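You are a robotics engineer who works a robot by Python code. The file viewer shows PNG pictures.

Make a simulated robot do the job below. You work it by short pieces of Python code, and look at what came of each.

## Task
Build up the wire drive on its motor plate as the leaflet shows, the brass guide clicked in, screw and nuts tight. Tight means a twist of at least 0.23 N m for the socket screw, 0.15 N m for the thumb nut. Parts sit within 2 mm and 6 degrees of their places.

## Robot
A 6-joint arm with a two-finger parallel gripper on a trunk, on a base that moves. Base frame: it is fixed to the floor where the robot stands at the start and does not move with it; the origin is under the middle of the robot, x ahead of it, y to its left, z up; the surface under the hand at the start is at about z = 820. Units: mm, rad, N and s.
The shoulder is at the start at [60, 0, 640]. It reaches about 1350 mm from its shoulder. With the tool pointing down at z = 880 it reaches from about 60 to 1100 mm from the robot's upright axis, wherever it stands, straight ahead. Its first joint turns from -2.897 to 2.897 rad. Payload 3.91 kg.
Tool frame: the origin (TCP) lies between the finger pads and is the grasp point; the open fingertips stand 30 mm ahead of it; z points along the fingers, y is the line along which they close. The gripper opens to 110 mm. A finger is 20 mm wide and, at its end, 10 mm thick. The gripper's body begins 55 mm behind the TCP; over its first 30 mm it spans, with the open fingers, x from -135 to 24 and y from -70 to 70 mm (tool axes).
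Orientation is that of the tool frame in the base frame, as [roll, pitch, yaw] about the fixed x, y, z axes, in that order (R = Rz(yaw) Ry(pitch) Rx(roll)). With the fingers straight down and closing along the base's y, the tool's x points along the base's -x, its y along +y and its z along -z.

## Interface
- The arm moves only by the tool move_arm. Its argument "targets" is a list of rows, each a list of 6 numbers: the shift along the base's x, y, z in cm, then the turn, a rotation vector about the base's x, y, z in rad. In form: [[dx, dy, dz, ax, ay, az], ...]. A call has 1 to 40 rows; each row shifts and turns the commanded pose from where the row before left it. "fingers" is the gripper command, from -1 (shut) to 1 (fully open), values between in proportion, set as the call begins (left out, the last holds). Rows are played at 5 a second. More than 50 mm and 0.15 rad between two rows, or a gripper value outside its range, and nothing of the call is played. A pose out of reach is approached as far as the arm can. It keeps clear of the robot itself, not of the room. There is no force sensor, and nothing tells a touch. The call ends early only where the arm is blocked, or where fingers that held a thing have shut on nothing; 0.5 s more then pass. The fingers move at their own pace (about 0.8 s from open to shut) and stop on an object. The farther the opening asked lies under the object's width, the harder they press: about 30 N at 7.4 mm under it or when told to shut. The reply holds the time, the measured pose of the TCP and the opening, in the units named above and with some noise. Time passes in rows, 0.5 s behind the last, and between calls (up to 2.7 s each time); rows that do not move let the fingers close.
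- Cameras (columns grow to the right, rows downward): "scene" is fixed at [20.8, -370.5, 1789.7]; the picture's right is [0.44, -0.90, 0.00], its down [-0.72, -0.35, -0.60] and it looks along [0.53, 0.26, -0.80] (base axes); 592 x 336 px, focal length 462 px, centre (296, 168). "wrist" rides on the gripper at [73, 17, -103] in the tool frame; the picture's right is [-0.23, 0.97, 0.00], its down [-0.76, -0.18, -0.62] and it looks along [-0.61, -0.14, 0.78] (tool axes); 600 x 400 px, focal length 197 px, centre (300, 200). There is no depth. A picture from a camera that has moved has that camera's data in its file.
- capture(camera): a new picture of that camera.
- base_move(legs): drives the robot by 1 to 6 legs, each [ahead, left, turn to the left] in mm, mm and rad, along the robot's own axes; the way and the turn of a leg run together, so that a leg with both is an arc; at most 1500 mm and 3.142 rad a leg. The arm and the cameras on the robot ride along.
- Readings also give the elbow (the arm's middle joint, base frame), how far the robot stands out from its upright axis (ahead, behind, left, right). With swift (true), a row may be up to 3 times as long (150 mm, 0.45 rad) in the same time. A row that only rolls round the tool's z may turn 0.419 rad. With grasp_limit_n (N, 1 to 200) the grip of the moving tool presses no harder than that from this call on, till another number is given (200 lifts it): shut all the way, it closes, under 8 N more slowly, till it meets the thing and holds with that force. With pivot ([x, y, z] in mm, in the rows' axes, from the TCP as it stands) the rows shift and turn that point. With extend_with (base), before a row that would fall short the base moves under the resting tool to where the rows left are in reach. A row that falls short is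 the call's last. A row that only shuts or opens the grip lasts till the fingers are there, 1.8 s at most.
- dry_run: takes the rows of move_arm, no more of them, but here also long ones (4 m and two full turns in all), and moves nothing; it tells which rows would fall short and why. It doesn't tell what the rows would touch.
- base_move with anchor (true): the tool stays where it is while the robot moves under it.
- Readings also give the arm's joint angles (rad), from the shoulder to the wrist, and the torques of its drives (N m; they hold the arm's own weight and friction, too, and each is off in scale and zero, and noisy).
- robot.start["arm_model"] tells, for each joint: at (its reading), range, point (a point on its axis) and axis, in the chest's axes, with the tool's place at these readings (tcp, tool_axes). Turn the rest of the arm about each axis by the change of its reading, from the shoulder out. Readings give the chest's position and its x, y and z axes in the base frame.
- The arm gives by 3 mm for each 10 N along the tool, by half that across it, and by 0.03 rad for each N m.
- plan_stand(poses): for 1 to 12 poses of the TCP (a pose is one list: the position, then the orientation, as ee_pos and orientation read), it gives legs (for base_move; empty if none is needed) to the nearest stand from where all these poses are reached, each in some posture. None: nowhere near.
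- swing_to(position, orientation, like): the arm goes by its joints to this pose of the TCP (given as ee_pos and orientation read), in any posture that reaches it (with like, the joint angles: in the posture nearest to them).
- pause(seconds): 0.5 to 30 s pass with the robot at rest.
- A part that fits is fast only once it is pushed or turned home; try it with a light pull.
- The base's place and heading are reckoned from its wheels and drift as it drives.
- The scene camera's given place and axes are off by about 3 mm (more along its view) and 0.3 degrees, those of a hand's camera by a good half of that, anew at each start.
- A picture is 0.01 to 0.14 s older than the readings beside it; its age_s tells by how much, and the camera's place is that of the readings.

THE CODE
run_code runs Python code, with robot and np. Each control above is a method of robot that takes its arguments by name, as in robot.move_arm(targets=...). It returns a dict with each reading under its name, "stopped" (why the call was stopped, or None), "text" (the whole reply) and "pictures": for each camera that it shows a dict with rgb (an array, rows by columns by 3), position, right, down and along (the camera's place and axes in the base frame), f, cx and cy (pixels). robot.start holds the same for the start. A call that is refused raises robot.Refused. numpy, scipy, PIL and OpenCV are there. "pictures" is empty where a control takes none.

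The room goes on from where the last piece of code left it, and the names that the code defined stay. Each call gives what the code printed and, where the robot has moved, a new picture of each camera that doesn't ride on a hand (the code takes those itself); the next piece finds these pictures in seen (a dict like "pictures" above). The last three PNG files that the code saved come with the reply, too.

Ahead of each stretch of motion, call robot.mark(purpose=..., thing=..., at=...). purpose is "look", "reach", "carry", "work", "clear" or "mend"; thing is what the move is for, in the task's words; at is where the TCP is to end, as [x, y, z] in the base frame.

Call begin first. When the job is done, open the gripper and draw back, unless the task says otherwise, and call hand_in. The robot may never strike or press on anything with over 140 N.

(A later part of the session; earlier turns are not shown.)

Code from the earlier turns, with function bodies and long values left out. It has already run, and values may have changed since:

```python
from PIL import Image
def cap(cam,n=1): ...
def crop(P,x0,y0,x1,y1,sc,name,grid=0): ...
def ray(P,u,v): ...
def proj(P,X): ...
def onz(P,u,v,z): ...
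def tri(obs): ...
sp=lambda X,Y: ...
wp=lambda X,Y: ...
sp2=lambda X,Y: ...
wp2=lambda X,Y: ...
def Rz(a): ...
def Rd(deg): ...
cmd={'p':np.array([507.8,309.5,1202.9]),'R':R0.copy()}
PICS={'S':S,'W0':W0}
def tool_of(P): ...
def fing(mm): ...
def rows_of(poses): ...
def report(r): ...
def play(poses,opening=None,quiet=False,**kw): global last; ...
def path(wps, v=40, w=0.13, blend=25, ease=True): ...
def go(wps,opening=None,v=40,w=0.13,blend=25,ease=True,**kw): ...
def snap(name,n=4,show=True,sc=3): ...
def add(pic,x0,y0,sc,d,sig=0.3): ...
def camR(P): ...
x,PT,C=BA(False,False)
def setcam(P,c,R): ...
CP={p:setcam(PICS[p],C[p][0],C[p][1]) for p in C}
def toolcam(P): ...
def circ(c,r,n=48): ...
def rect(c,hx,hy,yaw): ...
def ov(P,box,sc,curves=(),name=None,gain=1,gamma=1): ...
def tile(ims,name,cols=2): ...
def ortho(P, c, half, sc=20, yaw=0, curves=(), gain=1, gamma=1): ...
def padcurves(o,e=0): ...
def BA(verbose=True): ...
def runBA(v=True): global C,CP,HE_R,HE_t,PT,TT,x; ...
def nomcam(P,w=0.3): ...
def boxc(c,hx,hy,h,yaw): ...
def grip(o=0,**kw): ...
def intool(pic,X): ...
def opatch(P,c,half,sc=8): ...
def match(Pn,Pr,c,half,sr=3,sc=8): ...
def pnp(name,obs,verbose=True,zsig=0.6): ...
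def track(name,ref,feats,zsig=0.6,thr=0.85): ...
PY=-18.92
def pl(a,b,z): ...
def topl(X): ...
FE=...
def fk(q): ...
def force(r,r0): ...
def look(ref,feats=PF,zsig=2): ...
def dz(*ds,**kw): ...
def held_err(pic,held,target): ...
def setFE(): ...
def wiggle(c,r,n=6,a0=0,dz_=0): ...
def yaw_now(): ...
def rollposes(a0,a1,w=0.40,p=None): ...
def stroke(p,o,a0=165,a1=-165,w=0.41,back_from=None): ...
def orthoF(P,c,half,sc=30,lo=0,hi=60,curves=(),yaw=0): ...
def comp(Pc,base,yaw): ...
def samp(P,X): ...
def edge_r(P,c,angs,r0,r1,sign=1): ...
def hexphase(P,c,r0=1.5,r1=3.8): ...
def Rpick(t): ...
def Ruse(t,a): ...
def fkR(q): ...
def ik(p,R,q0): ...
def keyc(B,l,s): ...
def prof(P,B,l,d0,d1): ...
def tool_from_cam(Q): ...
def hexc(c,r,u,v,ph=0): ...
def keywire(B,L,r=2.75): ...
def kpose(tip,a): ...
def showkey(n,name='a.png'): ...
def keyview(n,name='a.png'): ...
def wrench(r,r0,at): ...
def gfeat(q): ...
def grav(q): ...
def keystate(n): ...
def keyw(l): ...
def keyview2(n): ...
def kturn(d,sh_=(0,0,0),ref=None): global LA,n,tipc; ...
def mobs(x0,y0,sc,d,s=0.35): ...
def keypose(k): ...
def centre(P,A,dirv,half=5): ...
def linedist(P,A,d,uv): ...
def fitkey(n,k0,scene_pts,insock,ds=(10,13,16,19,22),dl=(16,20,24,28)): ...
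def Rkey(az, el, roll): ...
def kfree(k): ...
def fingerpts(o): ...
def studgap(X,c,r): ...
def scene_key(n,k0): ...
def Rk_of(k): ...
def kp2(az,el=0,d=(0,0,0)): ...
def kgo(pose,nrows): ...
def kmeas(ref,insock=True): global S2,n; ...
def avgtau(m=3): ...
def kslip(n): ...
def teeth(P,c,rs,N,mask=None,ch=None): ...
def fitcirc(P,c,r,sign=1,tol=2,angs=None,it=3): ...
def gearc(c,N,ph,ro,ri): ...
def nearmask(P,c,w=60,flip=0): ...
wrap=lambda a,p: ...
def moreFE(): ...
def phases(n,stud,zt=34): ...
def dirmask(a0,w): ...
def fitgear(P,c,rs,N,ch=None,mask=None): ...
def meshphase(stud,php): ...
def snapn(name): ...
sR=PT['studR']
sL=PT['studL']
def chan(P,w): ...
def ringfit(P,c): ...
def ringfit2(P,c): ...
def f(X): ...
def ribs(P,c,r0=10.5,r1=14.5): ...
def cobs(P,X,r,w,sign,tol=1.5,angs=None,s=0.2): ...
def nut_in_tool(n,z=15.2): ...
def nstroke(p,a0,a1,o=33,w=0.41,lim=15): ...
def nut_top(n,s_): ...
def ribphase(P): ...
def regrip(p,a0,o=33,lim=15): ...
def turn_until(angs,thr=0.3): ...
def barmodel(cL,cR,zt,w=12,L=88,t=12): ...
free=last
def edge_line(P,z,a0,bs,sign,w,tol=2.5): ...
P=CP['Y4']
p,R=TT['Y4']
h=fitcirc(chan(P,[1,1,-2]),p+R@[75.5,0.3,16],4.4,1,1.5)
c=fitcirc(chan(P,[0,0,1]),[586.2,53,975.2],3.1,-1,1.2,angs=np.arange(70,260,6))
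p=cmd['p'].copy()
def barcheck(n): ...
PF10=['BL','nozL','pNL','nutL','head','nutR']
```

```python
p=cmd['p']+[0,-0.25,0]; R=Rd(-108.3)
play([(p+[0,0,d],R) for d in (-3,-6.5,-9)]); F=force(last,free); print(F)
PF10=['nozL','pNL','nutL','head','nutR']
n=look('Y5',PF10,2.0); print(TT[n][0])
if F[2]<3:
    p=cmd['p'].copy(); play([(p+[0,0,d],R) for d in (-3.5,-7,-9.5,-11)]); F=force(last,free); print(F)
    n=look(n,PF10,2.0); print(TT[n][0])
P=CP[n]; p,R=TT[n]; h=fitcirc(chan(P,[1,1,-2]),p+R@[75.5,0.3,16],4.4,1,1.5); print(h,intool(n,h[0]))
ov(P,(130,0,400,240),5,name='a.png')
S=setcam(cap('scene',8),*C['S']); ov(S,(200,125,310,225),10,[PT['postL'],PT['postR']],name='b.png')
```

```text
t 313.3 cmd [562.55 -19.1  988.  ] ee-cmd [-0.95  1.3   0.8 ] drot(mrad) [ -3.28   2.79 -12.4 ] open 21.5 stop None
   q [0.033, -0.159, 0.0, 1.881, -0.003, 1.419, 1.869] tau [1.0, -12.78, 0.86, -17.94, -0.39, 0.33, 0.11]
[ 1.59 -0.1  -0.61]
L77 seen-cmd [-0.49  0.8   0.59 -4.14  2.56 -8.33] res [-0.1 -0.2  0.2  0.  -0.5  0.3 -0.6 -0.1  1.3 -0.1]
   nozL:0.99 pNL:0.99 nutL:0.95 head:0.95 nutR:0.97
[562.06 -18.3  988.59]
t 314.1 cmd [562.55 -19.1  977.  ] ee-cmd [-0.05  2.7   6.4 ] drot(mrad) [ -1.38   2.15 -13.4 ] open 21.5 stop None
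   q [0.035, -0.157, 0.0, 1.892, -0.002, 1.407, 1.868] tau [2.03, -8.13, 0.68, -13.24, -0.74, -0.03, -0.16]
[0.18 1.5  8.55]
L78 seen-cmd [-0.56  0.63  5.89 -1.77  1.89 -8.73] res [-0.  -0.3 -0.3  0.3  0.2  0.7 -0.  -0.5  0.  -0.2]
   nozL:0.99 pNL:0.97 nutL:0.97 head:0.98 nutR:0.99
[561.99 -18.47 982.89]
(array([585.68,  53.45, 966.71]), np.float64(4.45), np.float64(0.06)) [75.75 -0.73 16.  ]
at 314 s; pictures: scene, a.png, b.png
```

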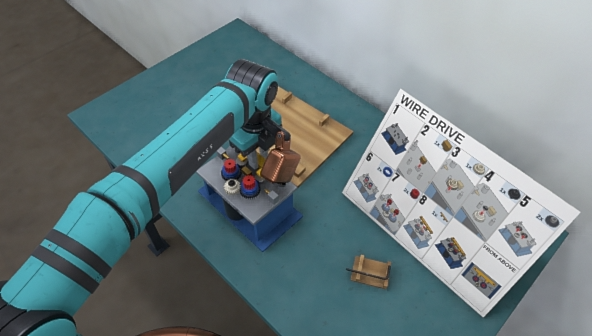

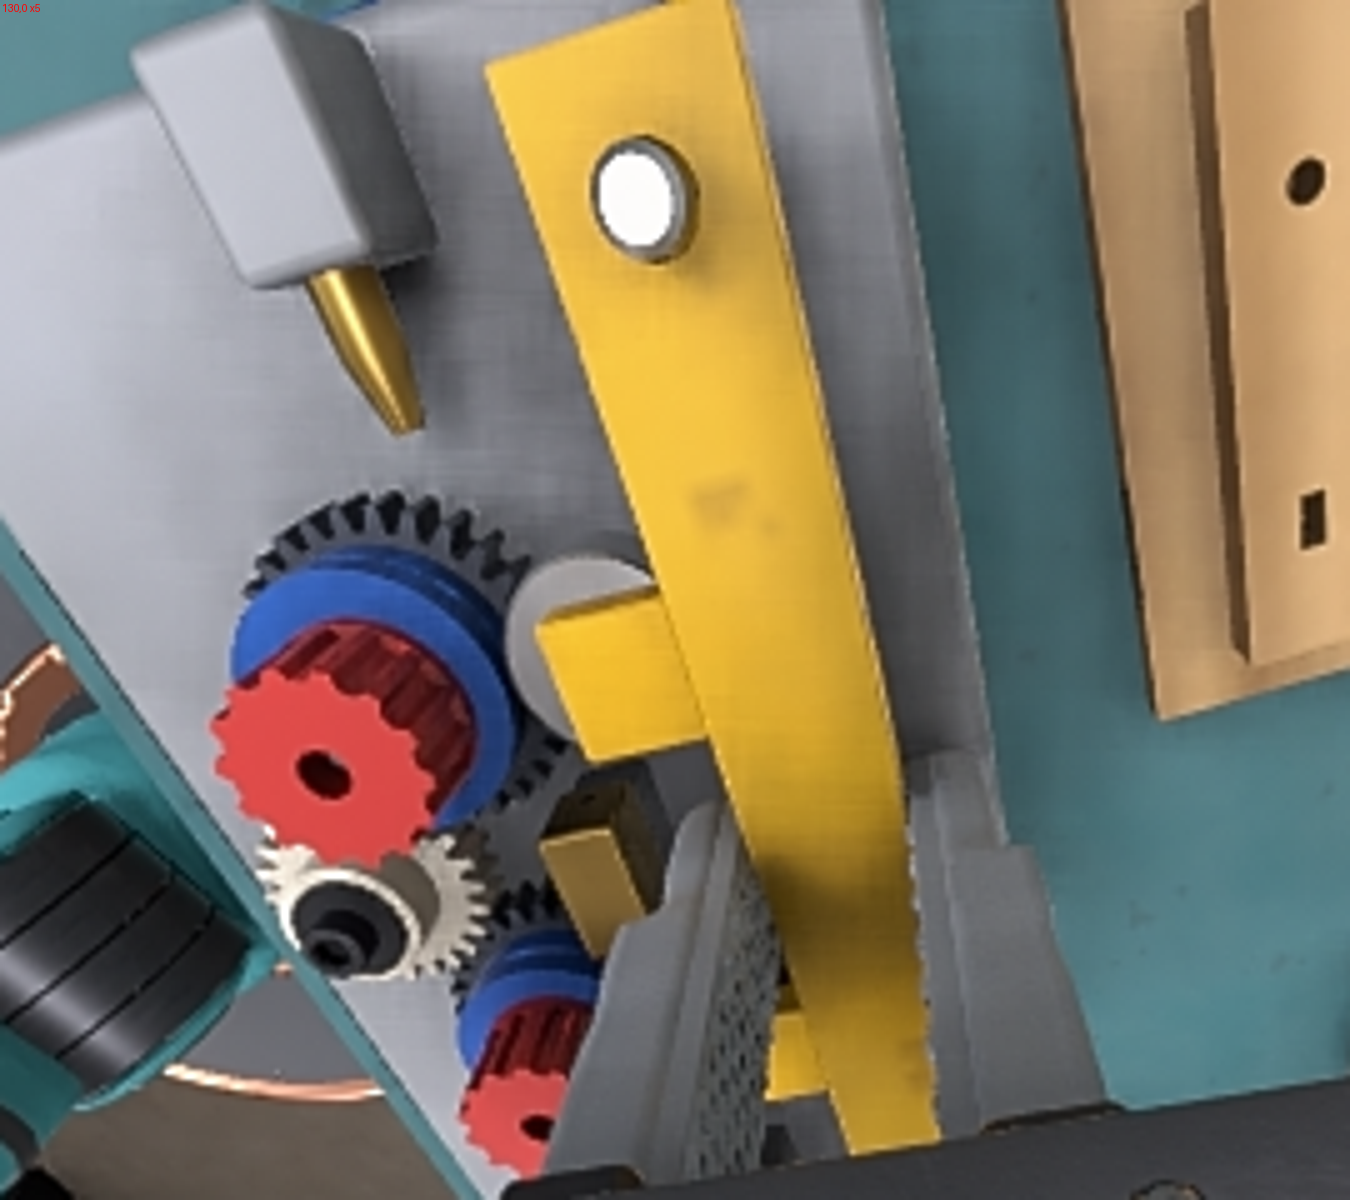

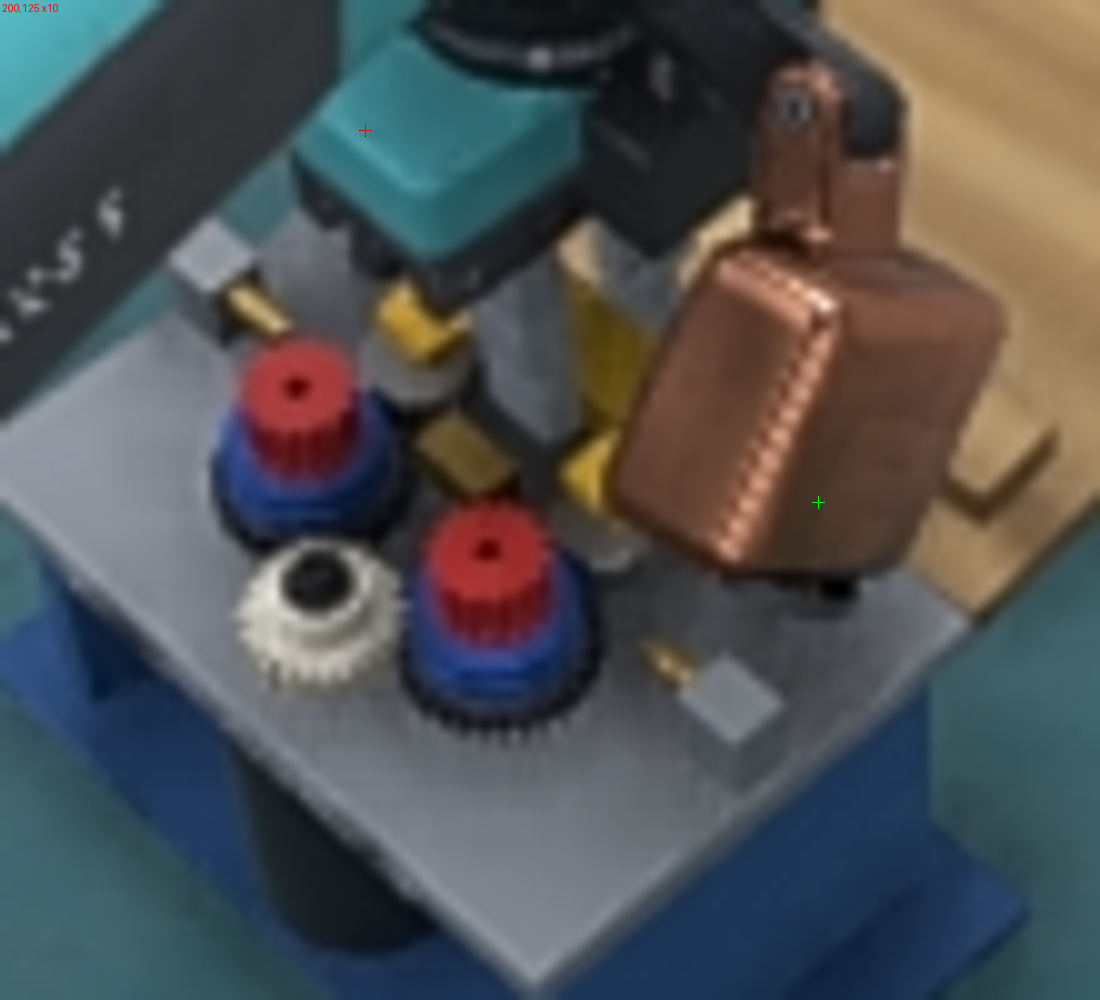

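```python
ims=[]
for k,post in (('N4','postL'),('L68','postR'),('L63','postR'),('L68','postL'),('N0','postR'),('L72','postR')):
    P=CP[k]; c=PT[post].copy(); 
    if post=='postL': c+=[-0.5,-0.25,0]
    u=proj(P,c-[0,0,20]); 
    ims.append(ov(P,(u[0]-38,u[1]-28,u[0]+38,u[1]+28),9,[circ([*c[:2],953.8],9),circ([*c[:2],956.3],9),circ(c,3.2),circ([*c[:2],929],9)]))
tile(ims,'a.png',2)
```

```text
at 314 s; pictures: a.png
```

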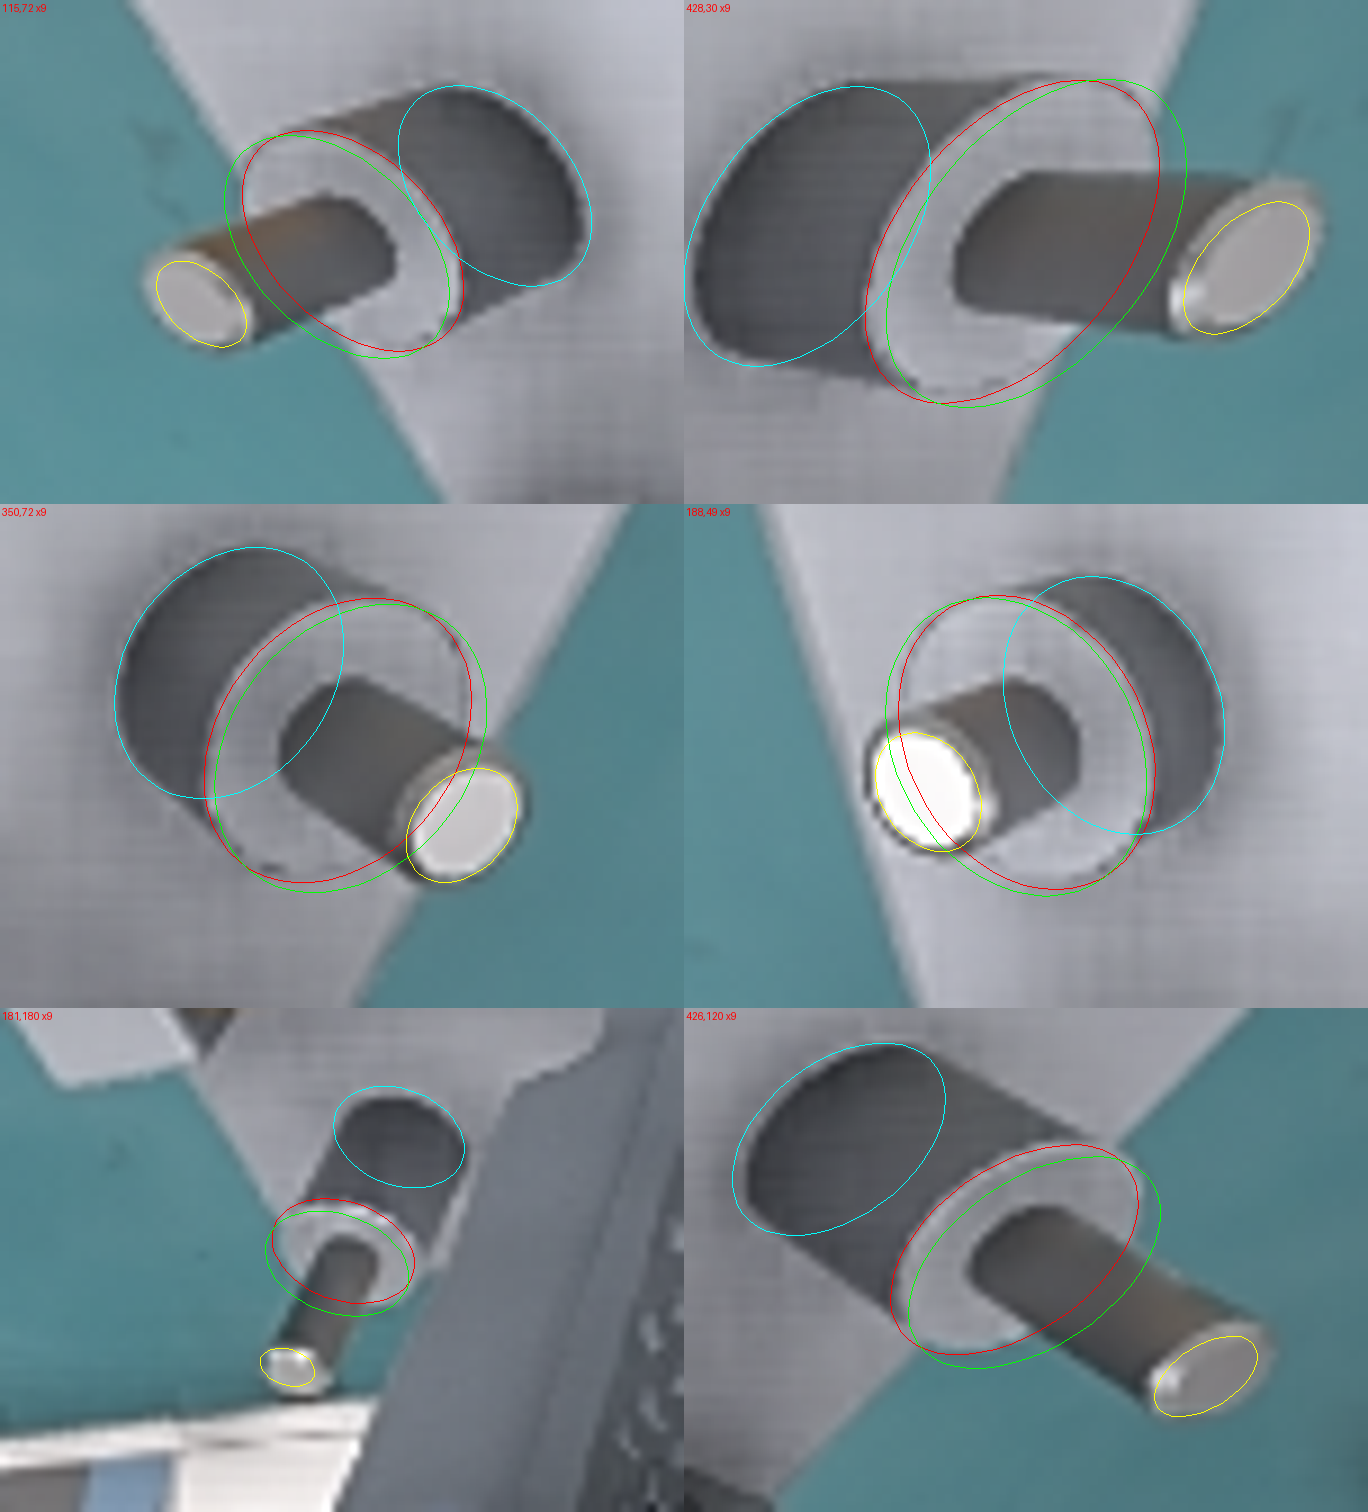

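```python
def barmodel2(cL,cR,zt,t=10,ra=-26,rr=13,z0=-12,z1=-24):
    cL=np.array(cL,float);cR=np.array(cR,float); m=(cL+cR)/2; m[2]=zt; v=cL-cR; v[2]=0; v/=np.linalg.norm(v); u=np.array([v[1],-v[0],0])
    T=lambda a,b,z=0: m+a*u+b*v+[0,0,z]
    return barmodel(cL,cR,zt,11,86.5,t)[:2]+[circ(T(ra,s*32,z),rr) for s in (1,-1) for z in (z0,z1)]
yL=np.array([876.6,74.0,864.1]); yR=np.array([840.0,-71.4,864.1])
ims=[]
for k,box in (('B2',(310,140,460,225)),('E2',(280,150,520,260)),('B3',(330,130,520,240))):
    P=CP[k] if k in CP else nomcam(PICS[k]); ims.append(ov(P,box,1400//(box[2]-box[0]),barmodel2(yL,yR,864.1)))
tile(ims,'a.png',1)
ims=[]
for k in ('Y1','Y3'): ims.append(ov(CP[k],(215,20,345,225),6,barmodel2(yL,yR,864.1)))
tile(ims,'b.png',2)
```

```text
at 314 s; pictures: b.png
```

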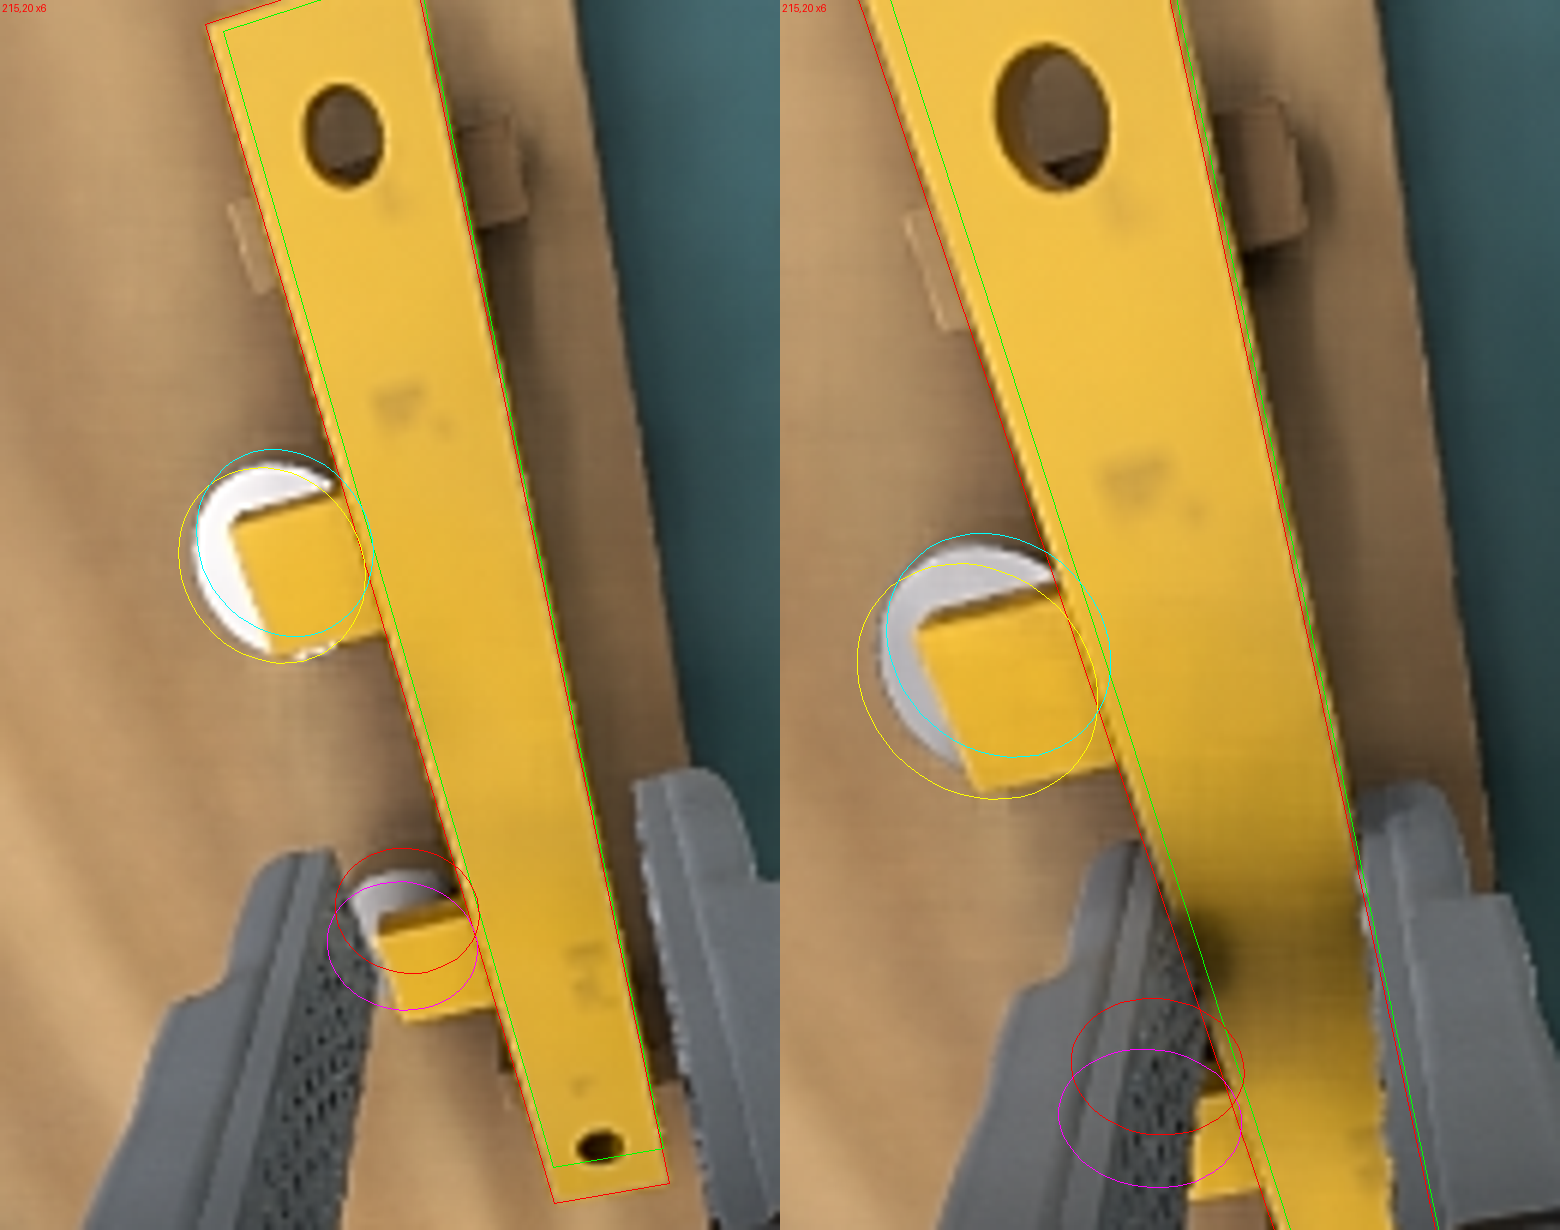

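```python
ims=[]
for k,box in (('B2',(310,140,460,225)),('B3',(330,130,520,240))):
    P=CP[k] if k in CP else nomcam(PICS[k]); ims.append(ov(P,box,1400//(box[2]-box[0]),barmodel2(yL,yR,864.1,z0=-18,z1=-30)))
tile(ims,'c.png',1)
ims=[]
for k,box in (('E2',(310,150,510,230)),('E3',(310,150,510,230))):
    P=CP[k] if k in CP else nomcam(PICS[k]); ims.append(ov(P,box,1400//(box[2]-box[0]),barmodel2(yL,yR,864.1,z0=-18,z1=-30)))
tile(ims,'d.png',1)
```

```text
at 314 s; pictures: c.png, d.png
```

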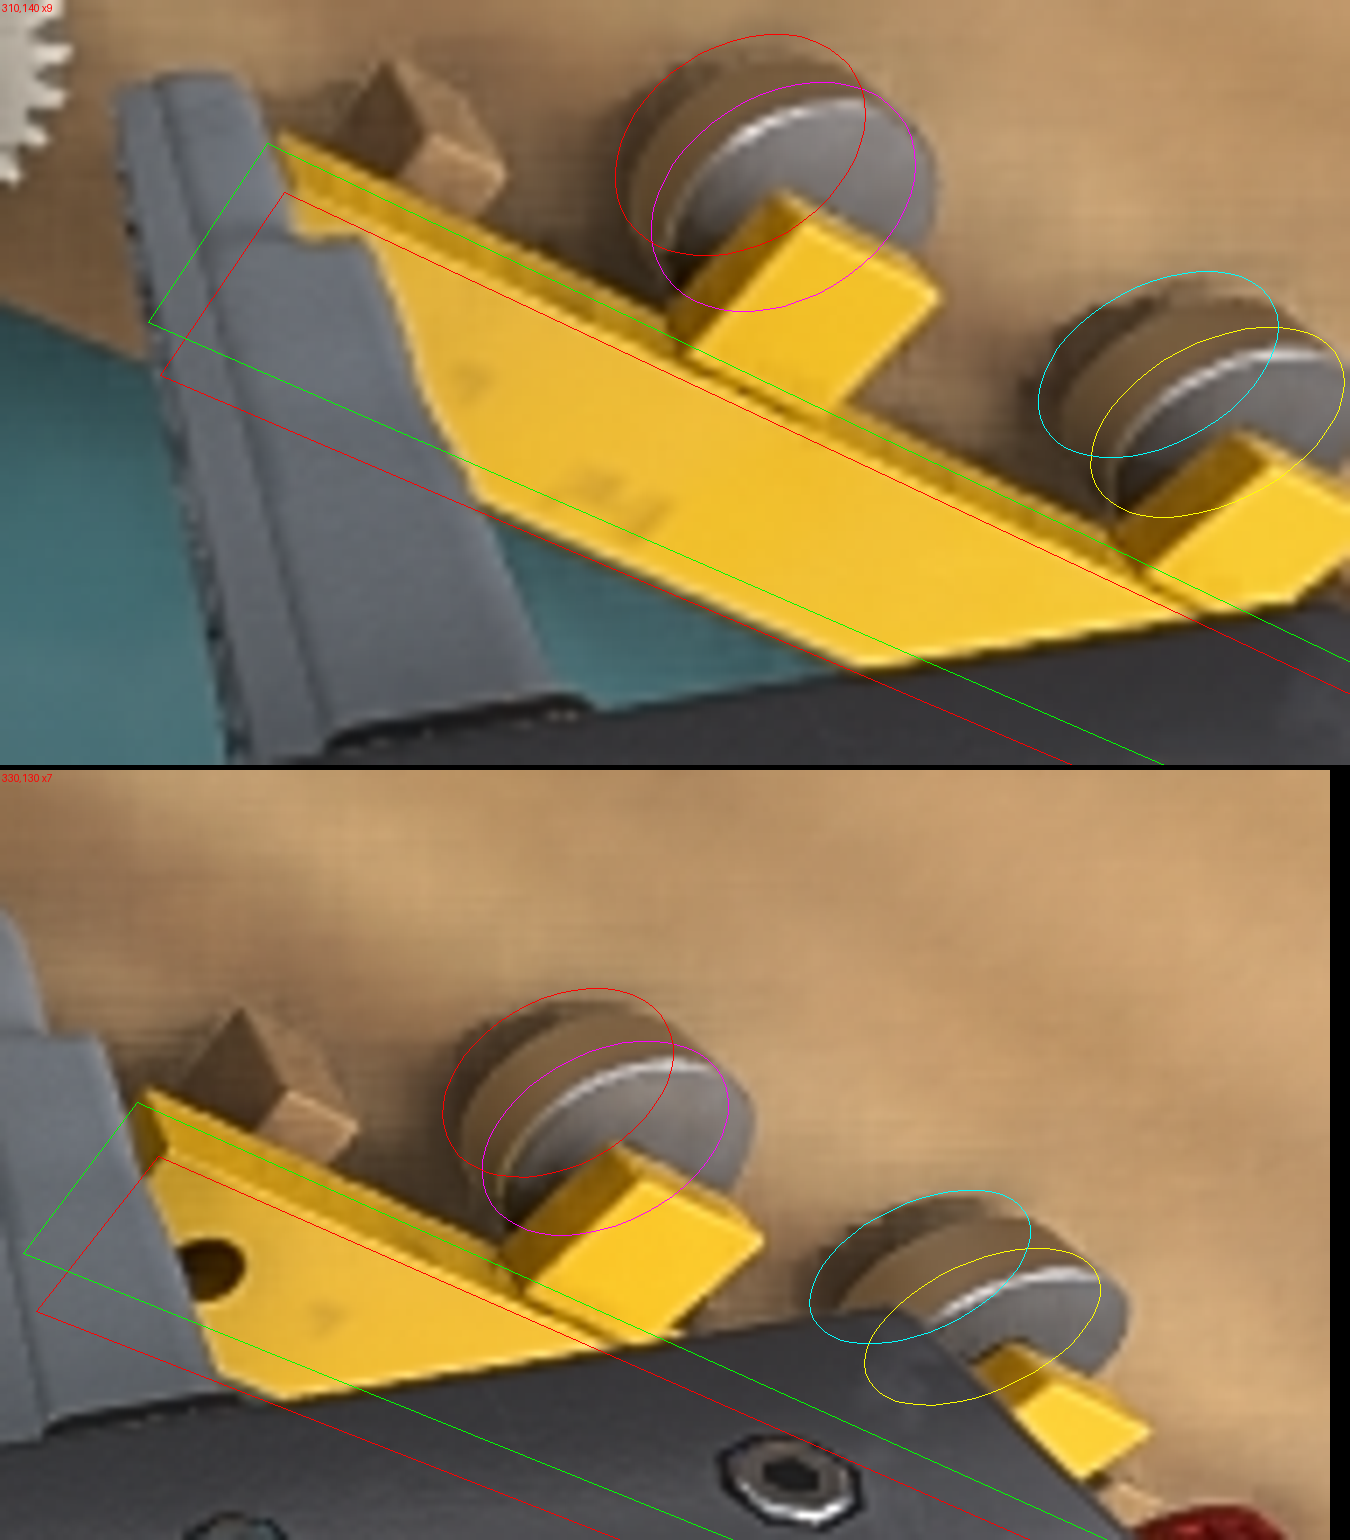

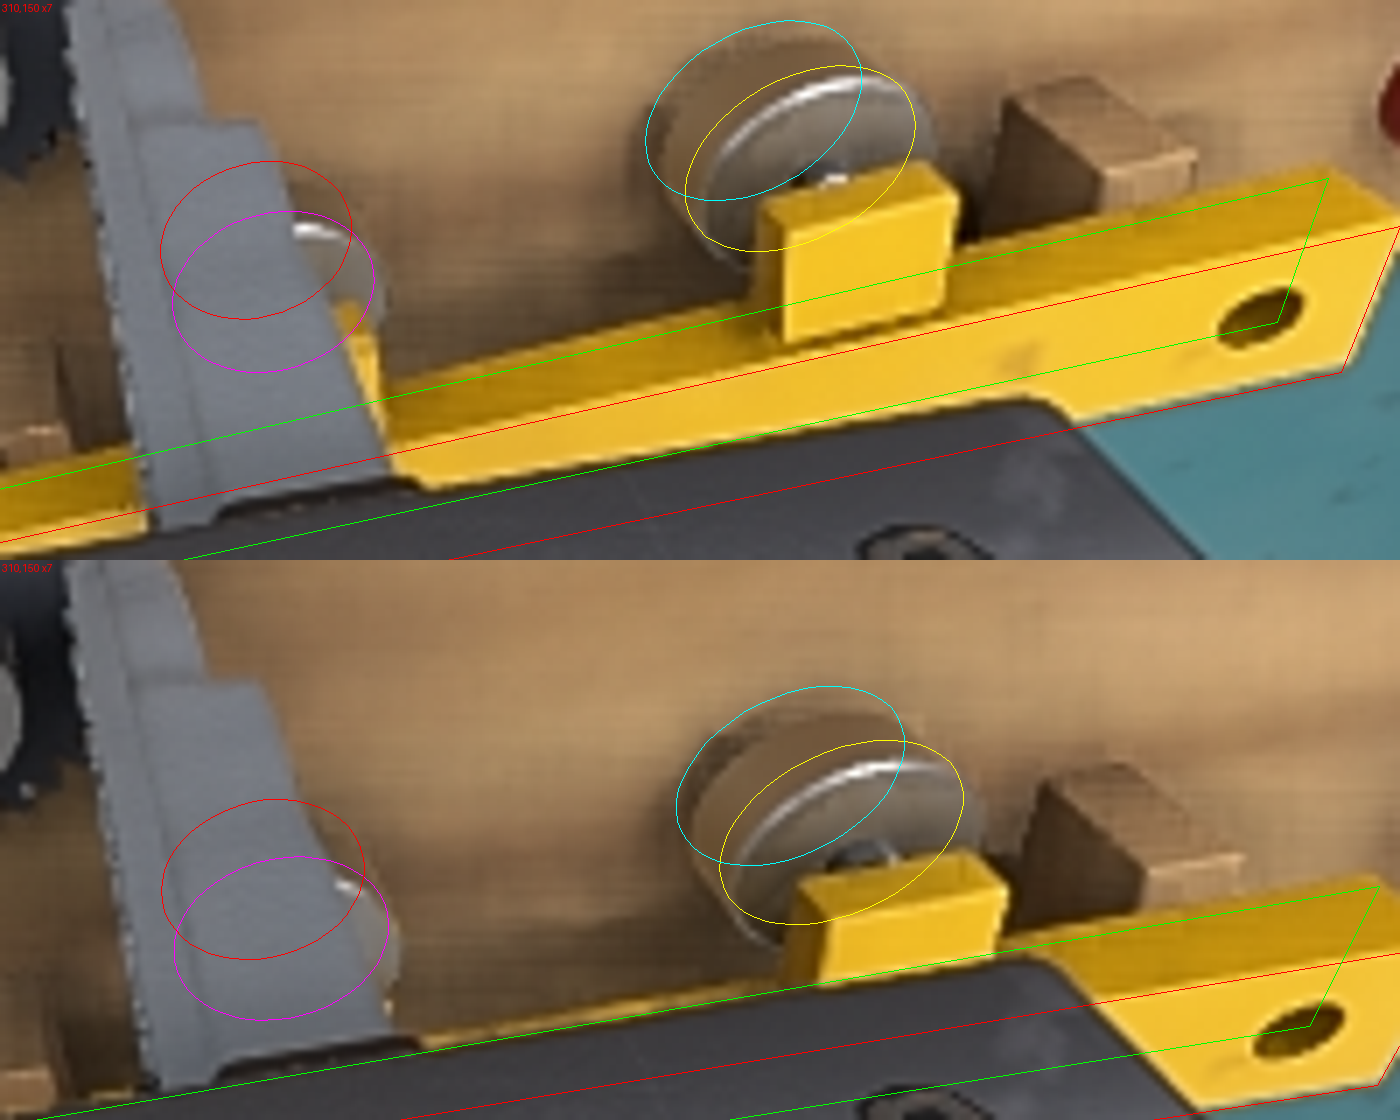

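```python
robot.mark(purpose='clear',thing='pressure arm',at=[562.5,-19.1,1130])
p=cmd['p'].copy(); R=cmd['R']
play([(p+[0,0,5.0],R)],opening=30,quiet=True)
go([([p[0],p[1],1130],R)],v=36)
snapn('Z0'); P=CP['Z0']
track('Z0','Y5',['pNL','nutL','head','nutR','BL','nozL'],1.0,0.75); P=CP['Z0']
pL=PT['postL']+[-0.5,-0.25,0]
cur=barmodel(pL,PT['postR'],966.4,11,86.5,12)[:1]+[circ(pL,3.2),circ(PT['postR'],3.2),circ([*sL[:2],970.8],13),circ([*sR[:2],970.8],13)]
ov(P,(170,10,370,220),6,cur,name='a.png')
S=setcam(cap('scene',10),*C['S']); PICS['S_Z0']=S
tile([ov(S,(190,130,310,225),10),ov(S,(190,130,310,225),10,cur)],'b.png',1)
```

```text
t 317.0 cmd [ 562.55  -19.1  1130.  ] ee-cmd [ 0.25  3.1  -0.3 ] drot(mrad) [ -3.28   2.79 -13.4 ] open 29.4 stop None
   q [0.033, -0.145, 0.0, 1.611, -0.002, 1.676, 1.869] tau [1.33, -11.31, 0.74, -16.62, -0.24, 0.07, -0.01]
Z0 cam tcp-cmd [-1.24  1.23 -0.99] drot [ -2.65   3.53 -11.95]
Z0 seen-cmd [-0.67  1.4  -0.9  -1.59  2.56 -9.11] res [-0.2  0.3  0.7 -0.8 -0.4  0.1]
   pNL:0.99 nutL:0.72 head:0.89 nutR:0.59 BL:0.00 nozL:0.95
at 317 s; pictures: scene, a.png, b.png
```

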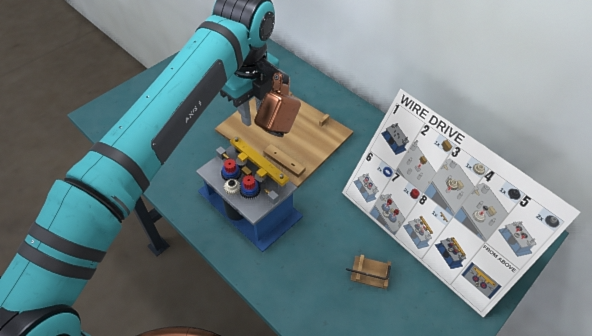

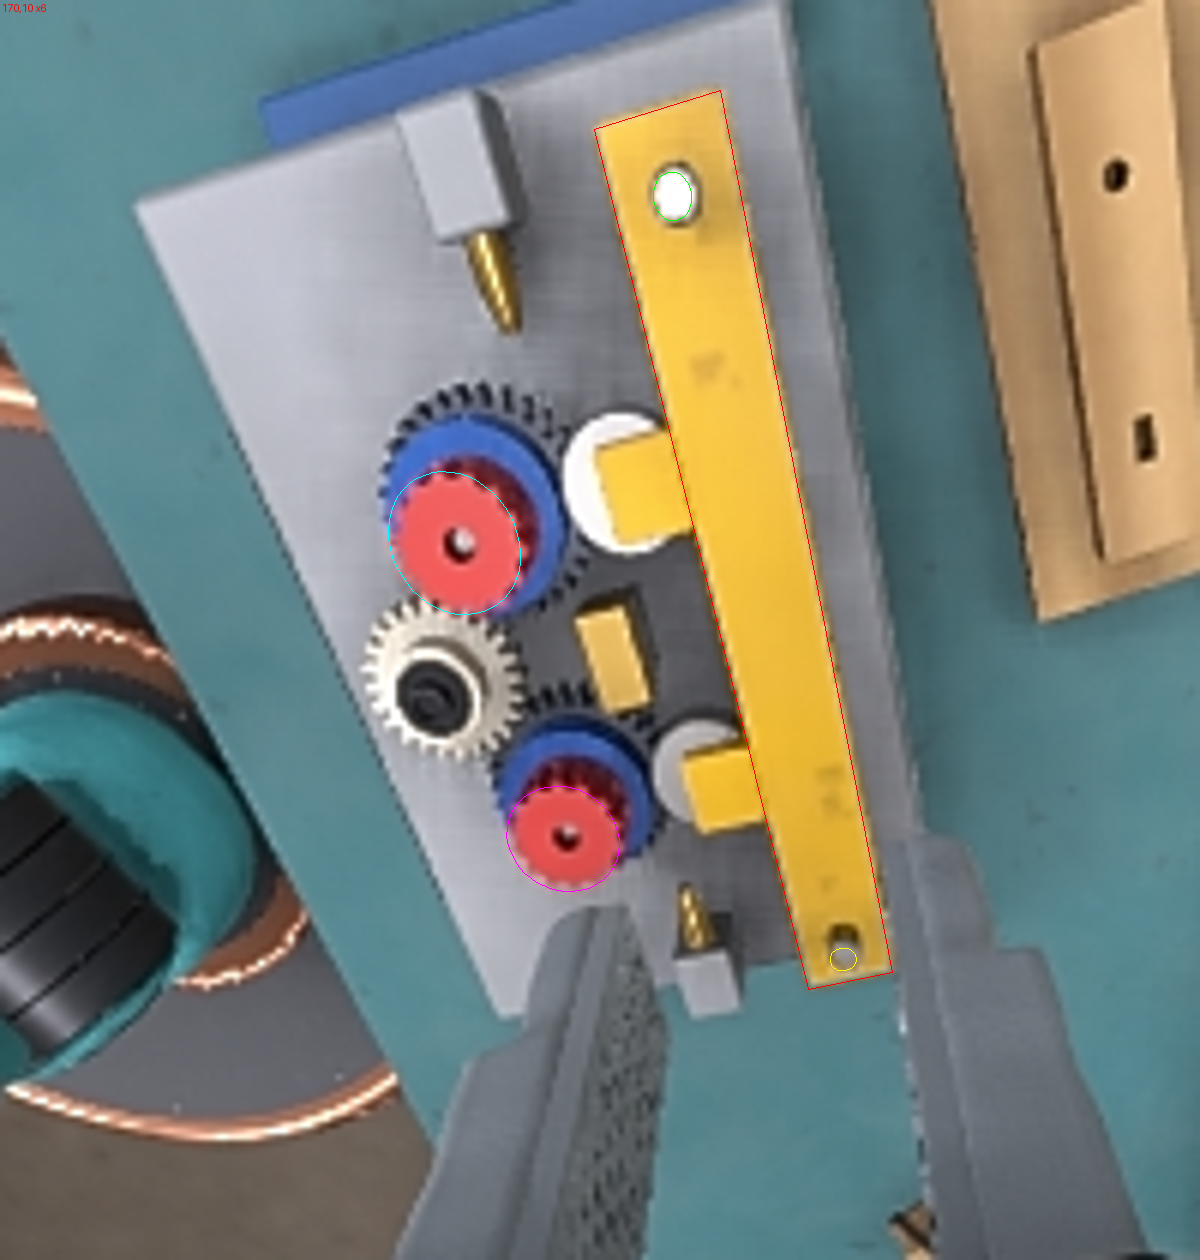

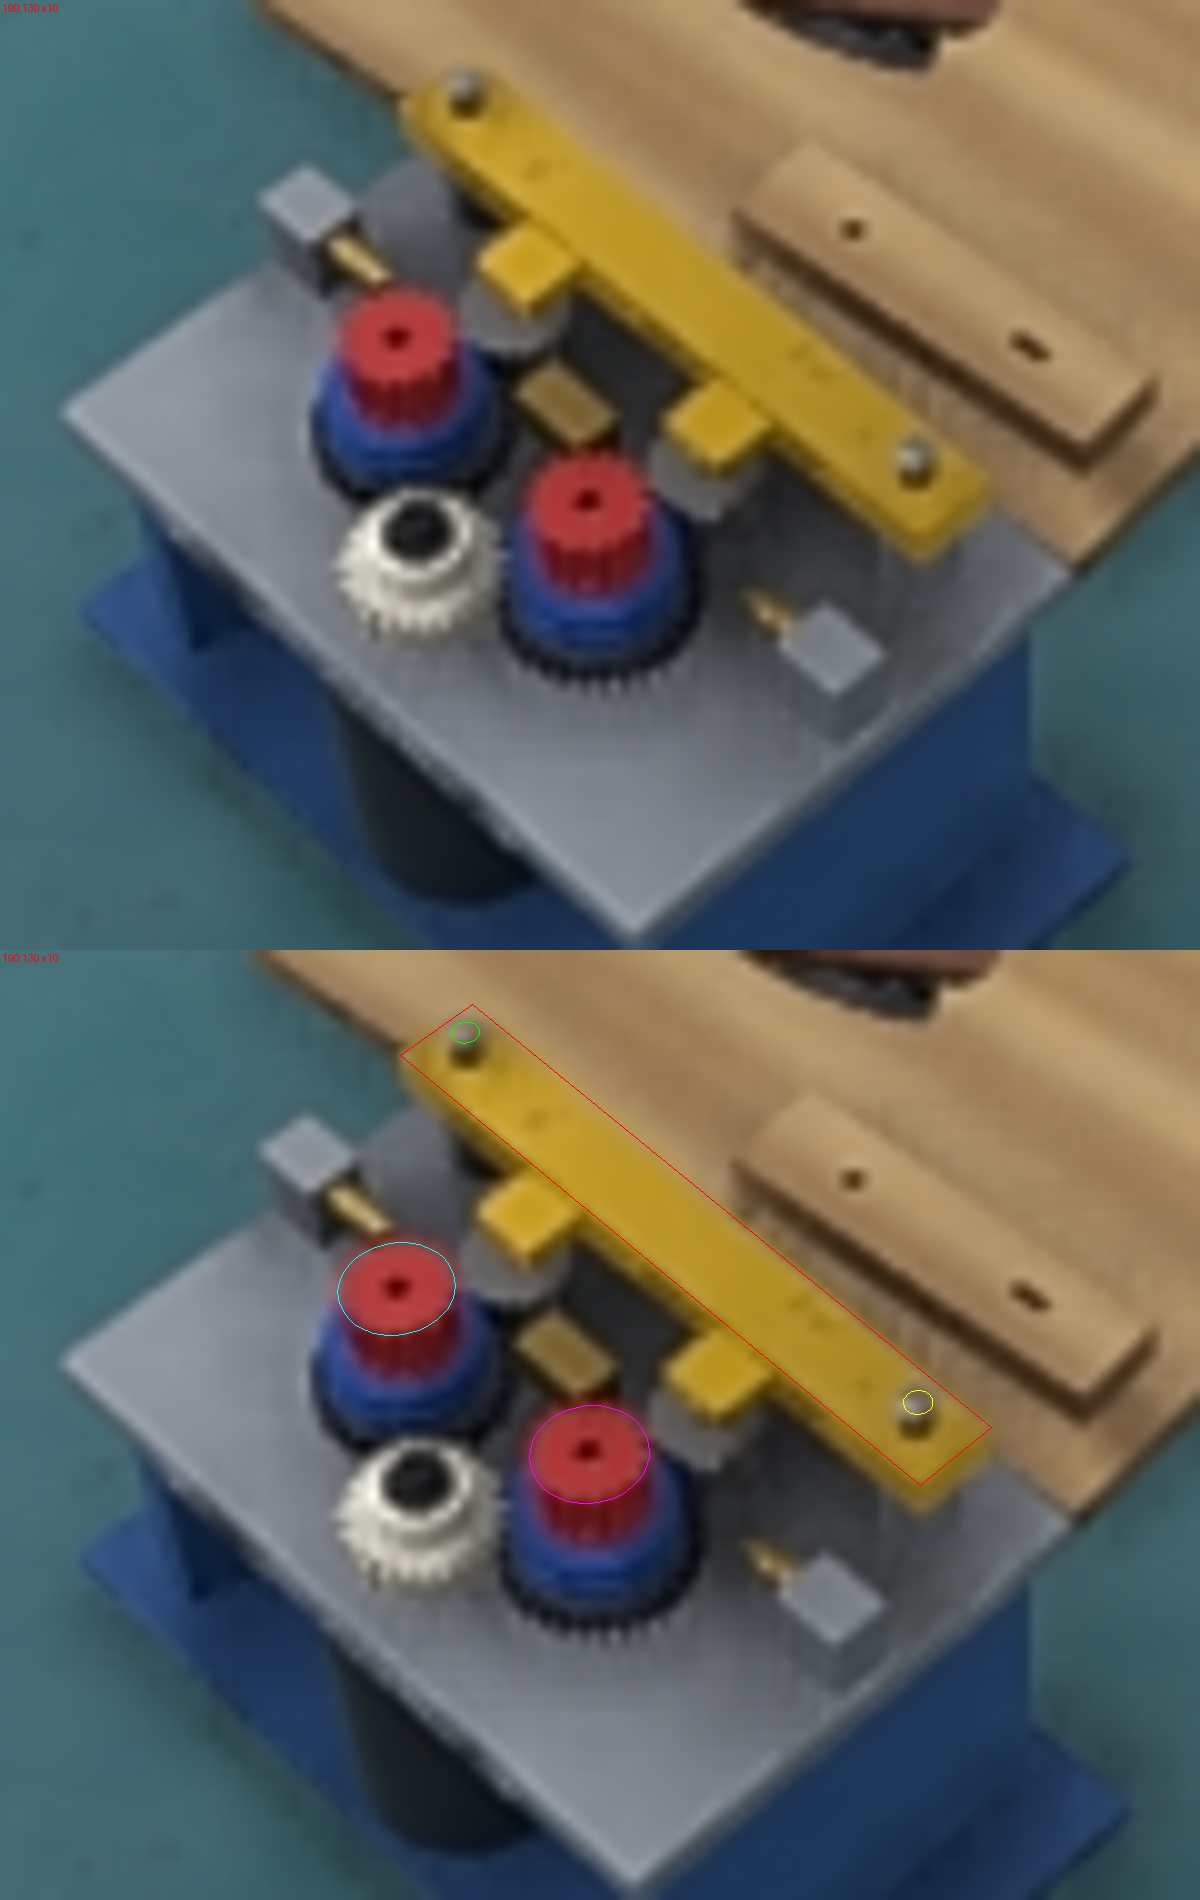

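```python
a=robot.start['pictures']['scene']['rgb']; b=PICS['S_Z0']['rgb']
im=np.concatenate([np.clip(a,0,255).astype(np.uint8)[60:330,170:590],np.clip(b,0,255).astype(np.uint8)[60:330,170:590]],0)
Image.fromarray(im).resize((420*3,540*3),Image.BICUBIC).save('e.png')
S=PICS['S_Z0']
tile([ov(S,(425,228,515,308),9),ortho(CP['Z0'],pl(15,0,955),110,3.6,PY)],'f.png',2)
# wire hole of the guide against the nozzles' height
P=CP['L78']; ov(P,(215,135,285,205),14,[np.array([pl(20.5,b_,947.4) for b_ in (62,11)]),pl(20.5,11,947.4)],name='g.png',gamma=0.6)
```

```text
at 317 s; pictures: e.png, f.png, g.png
```

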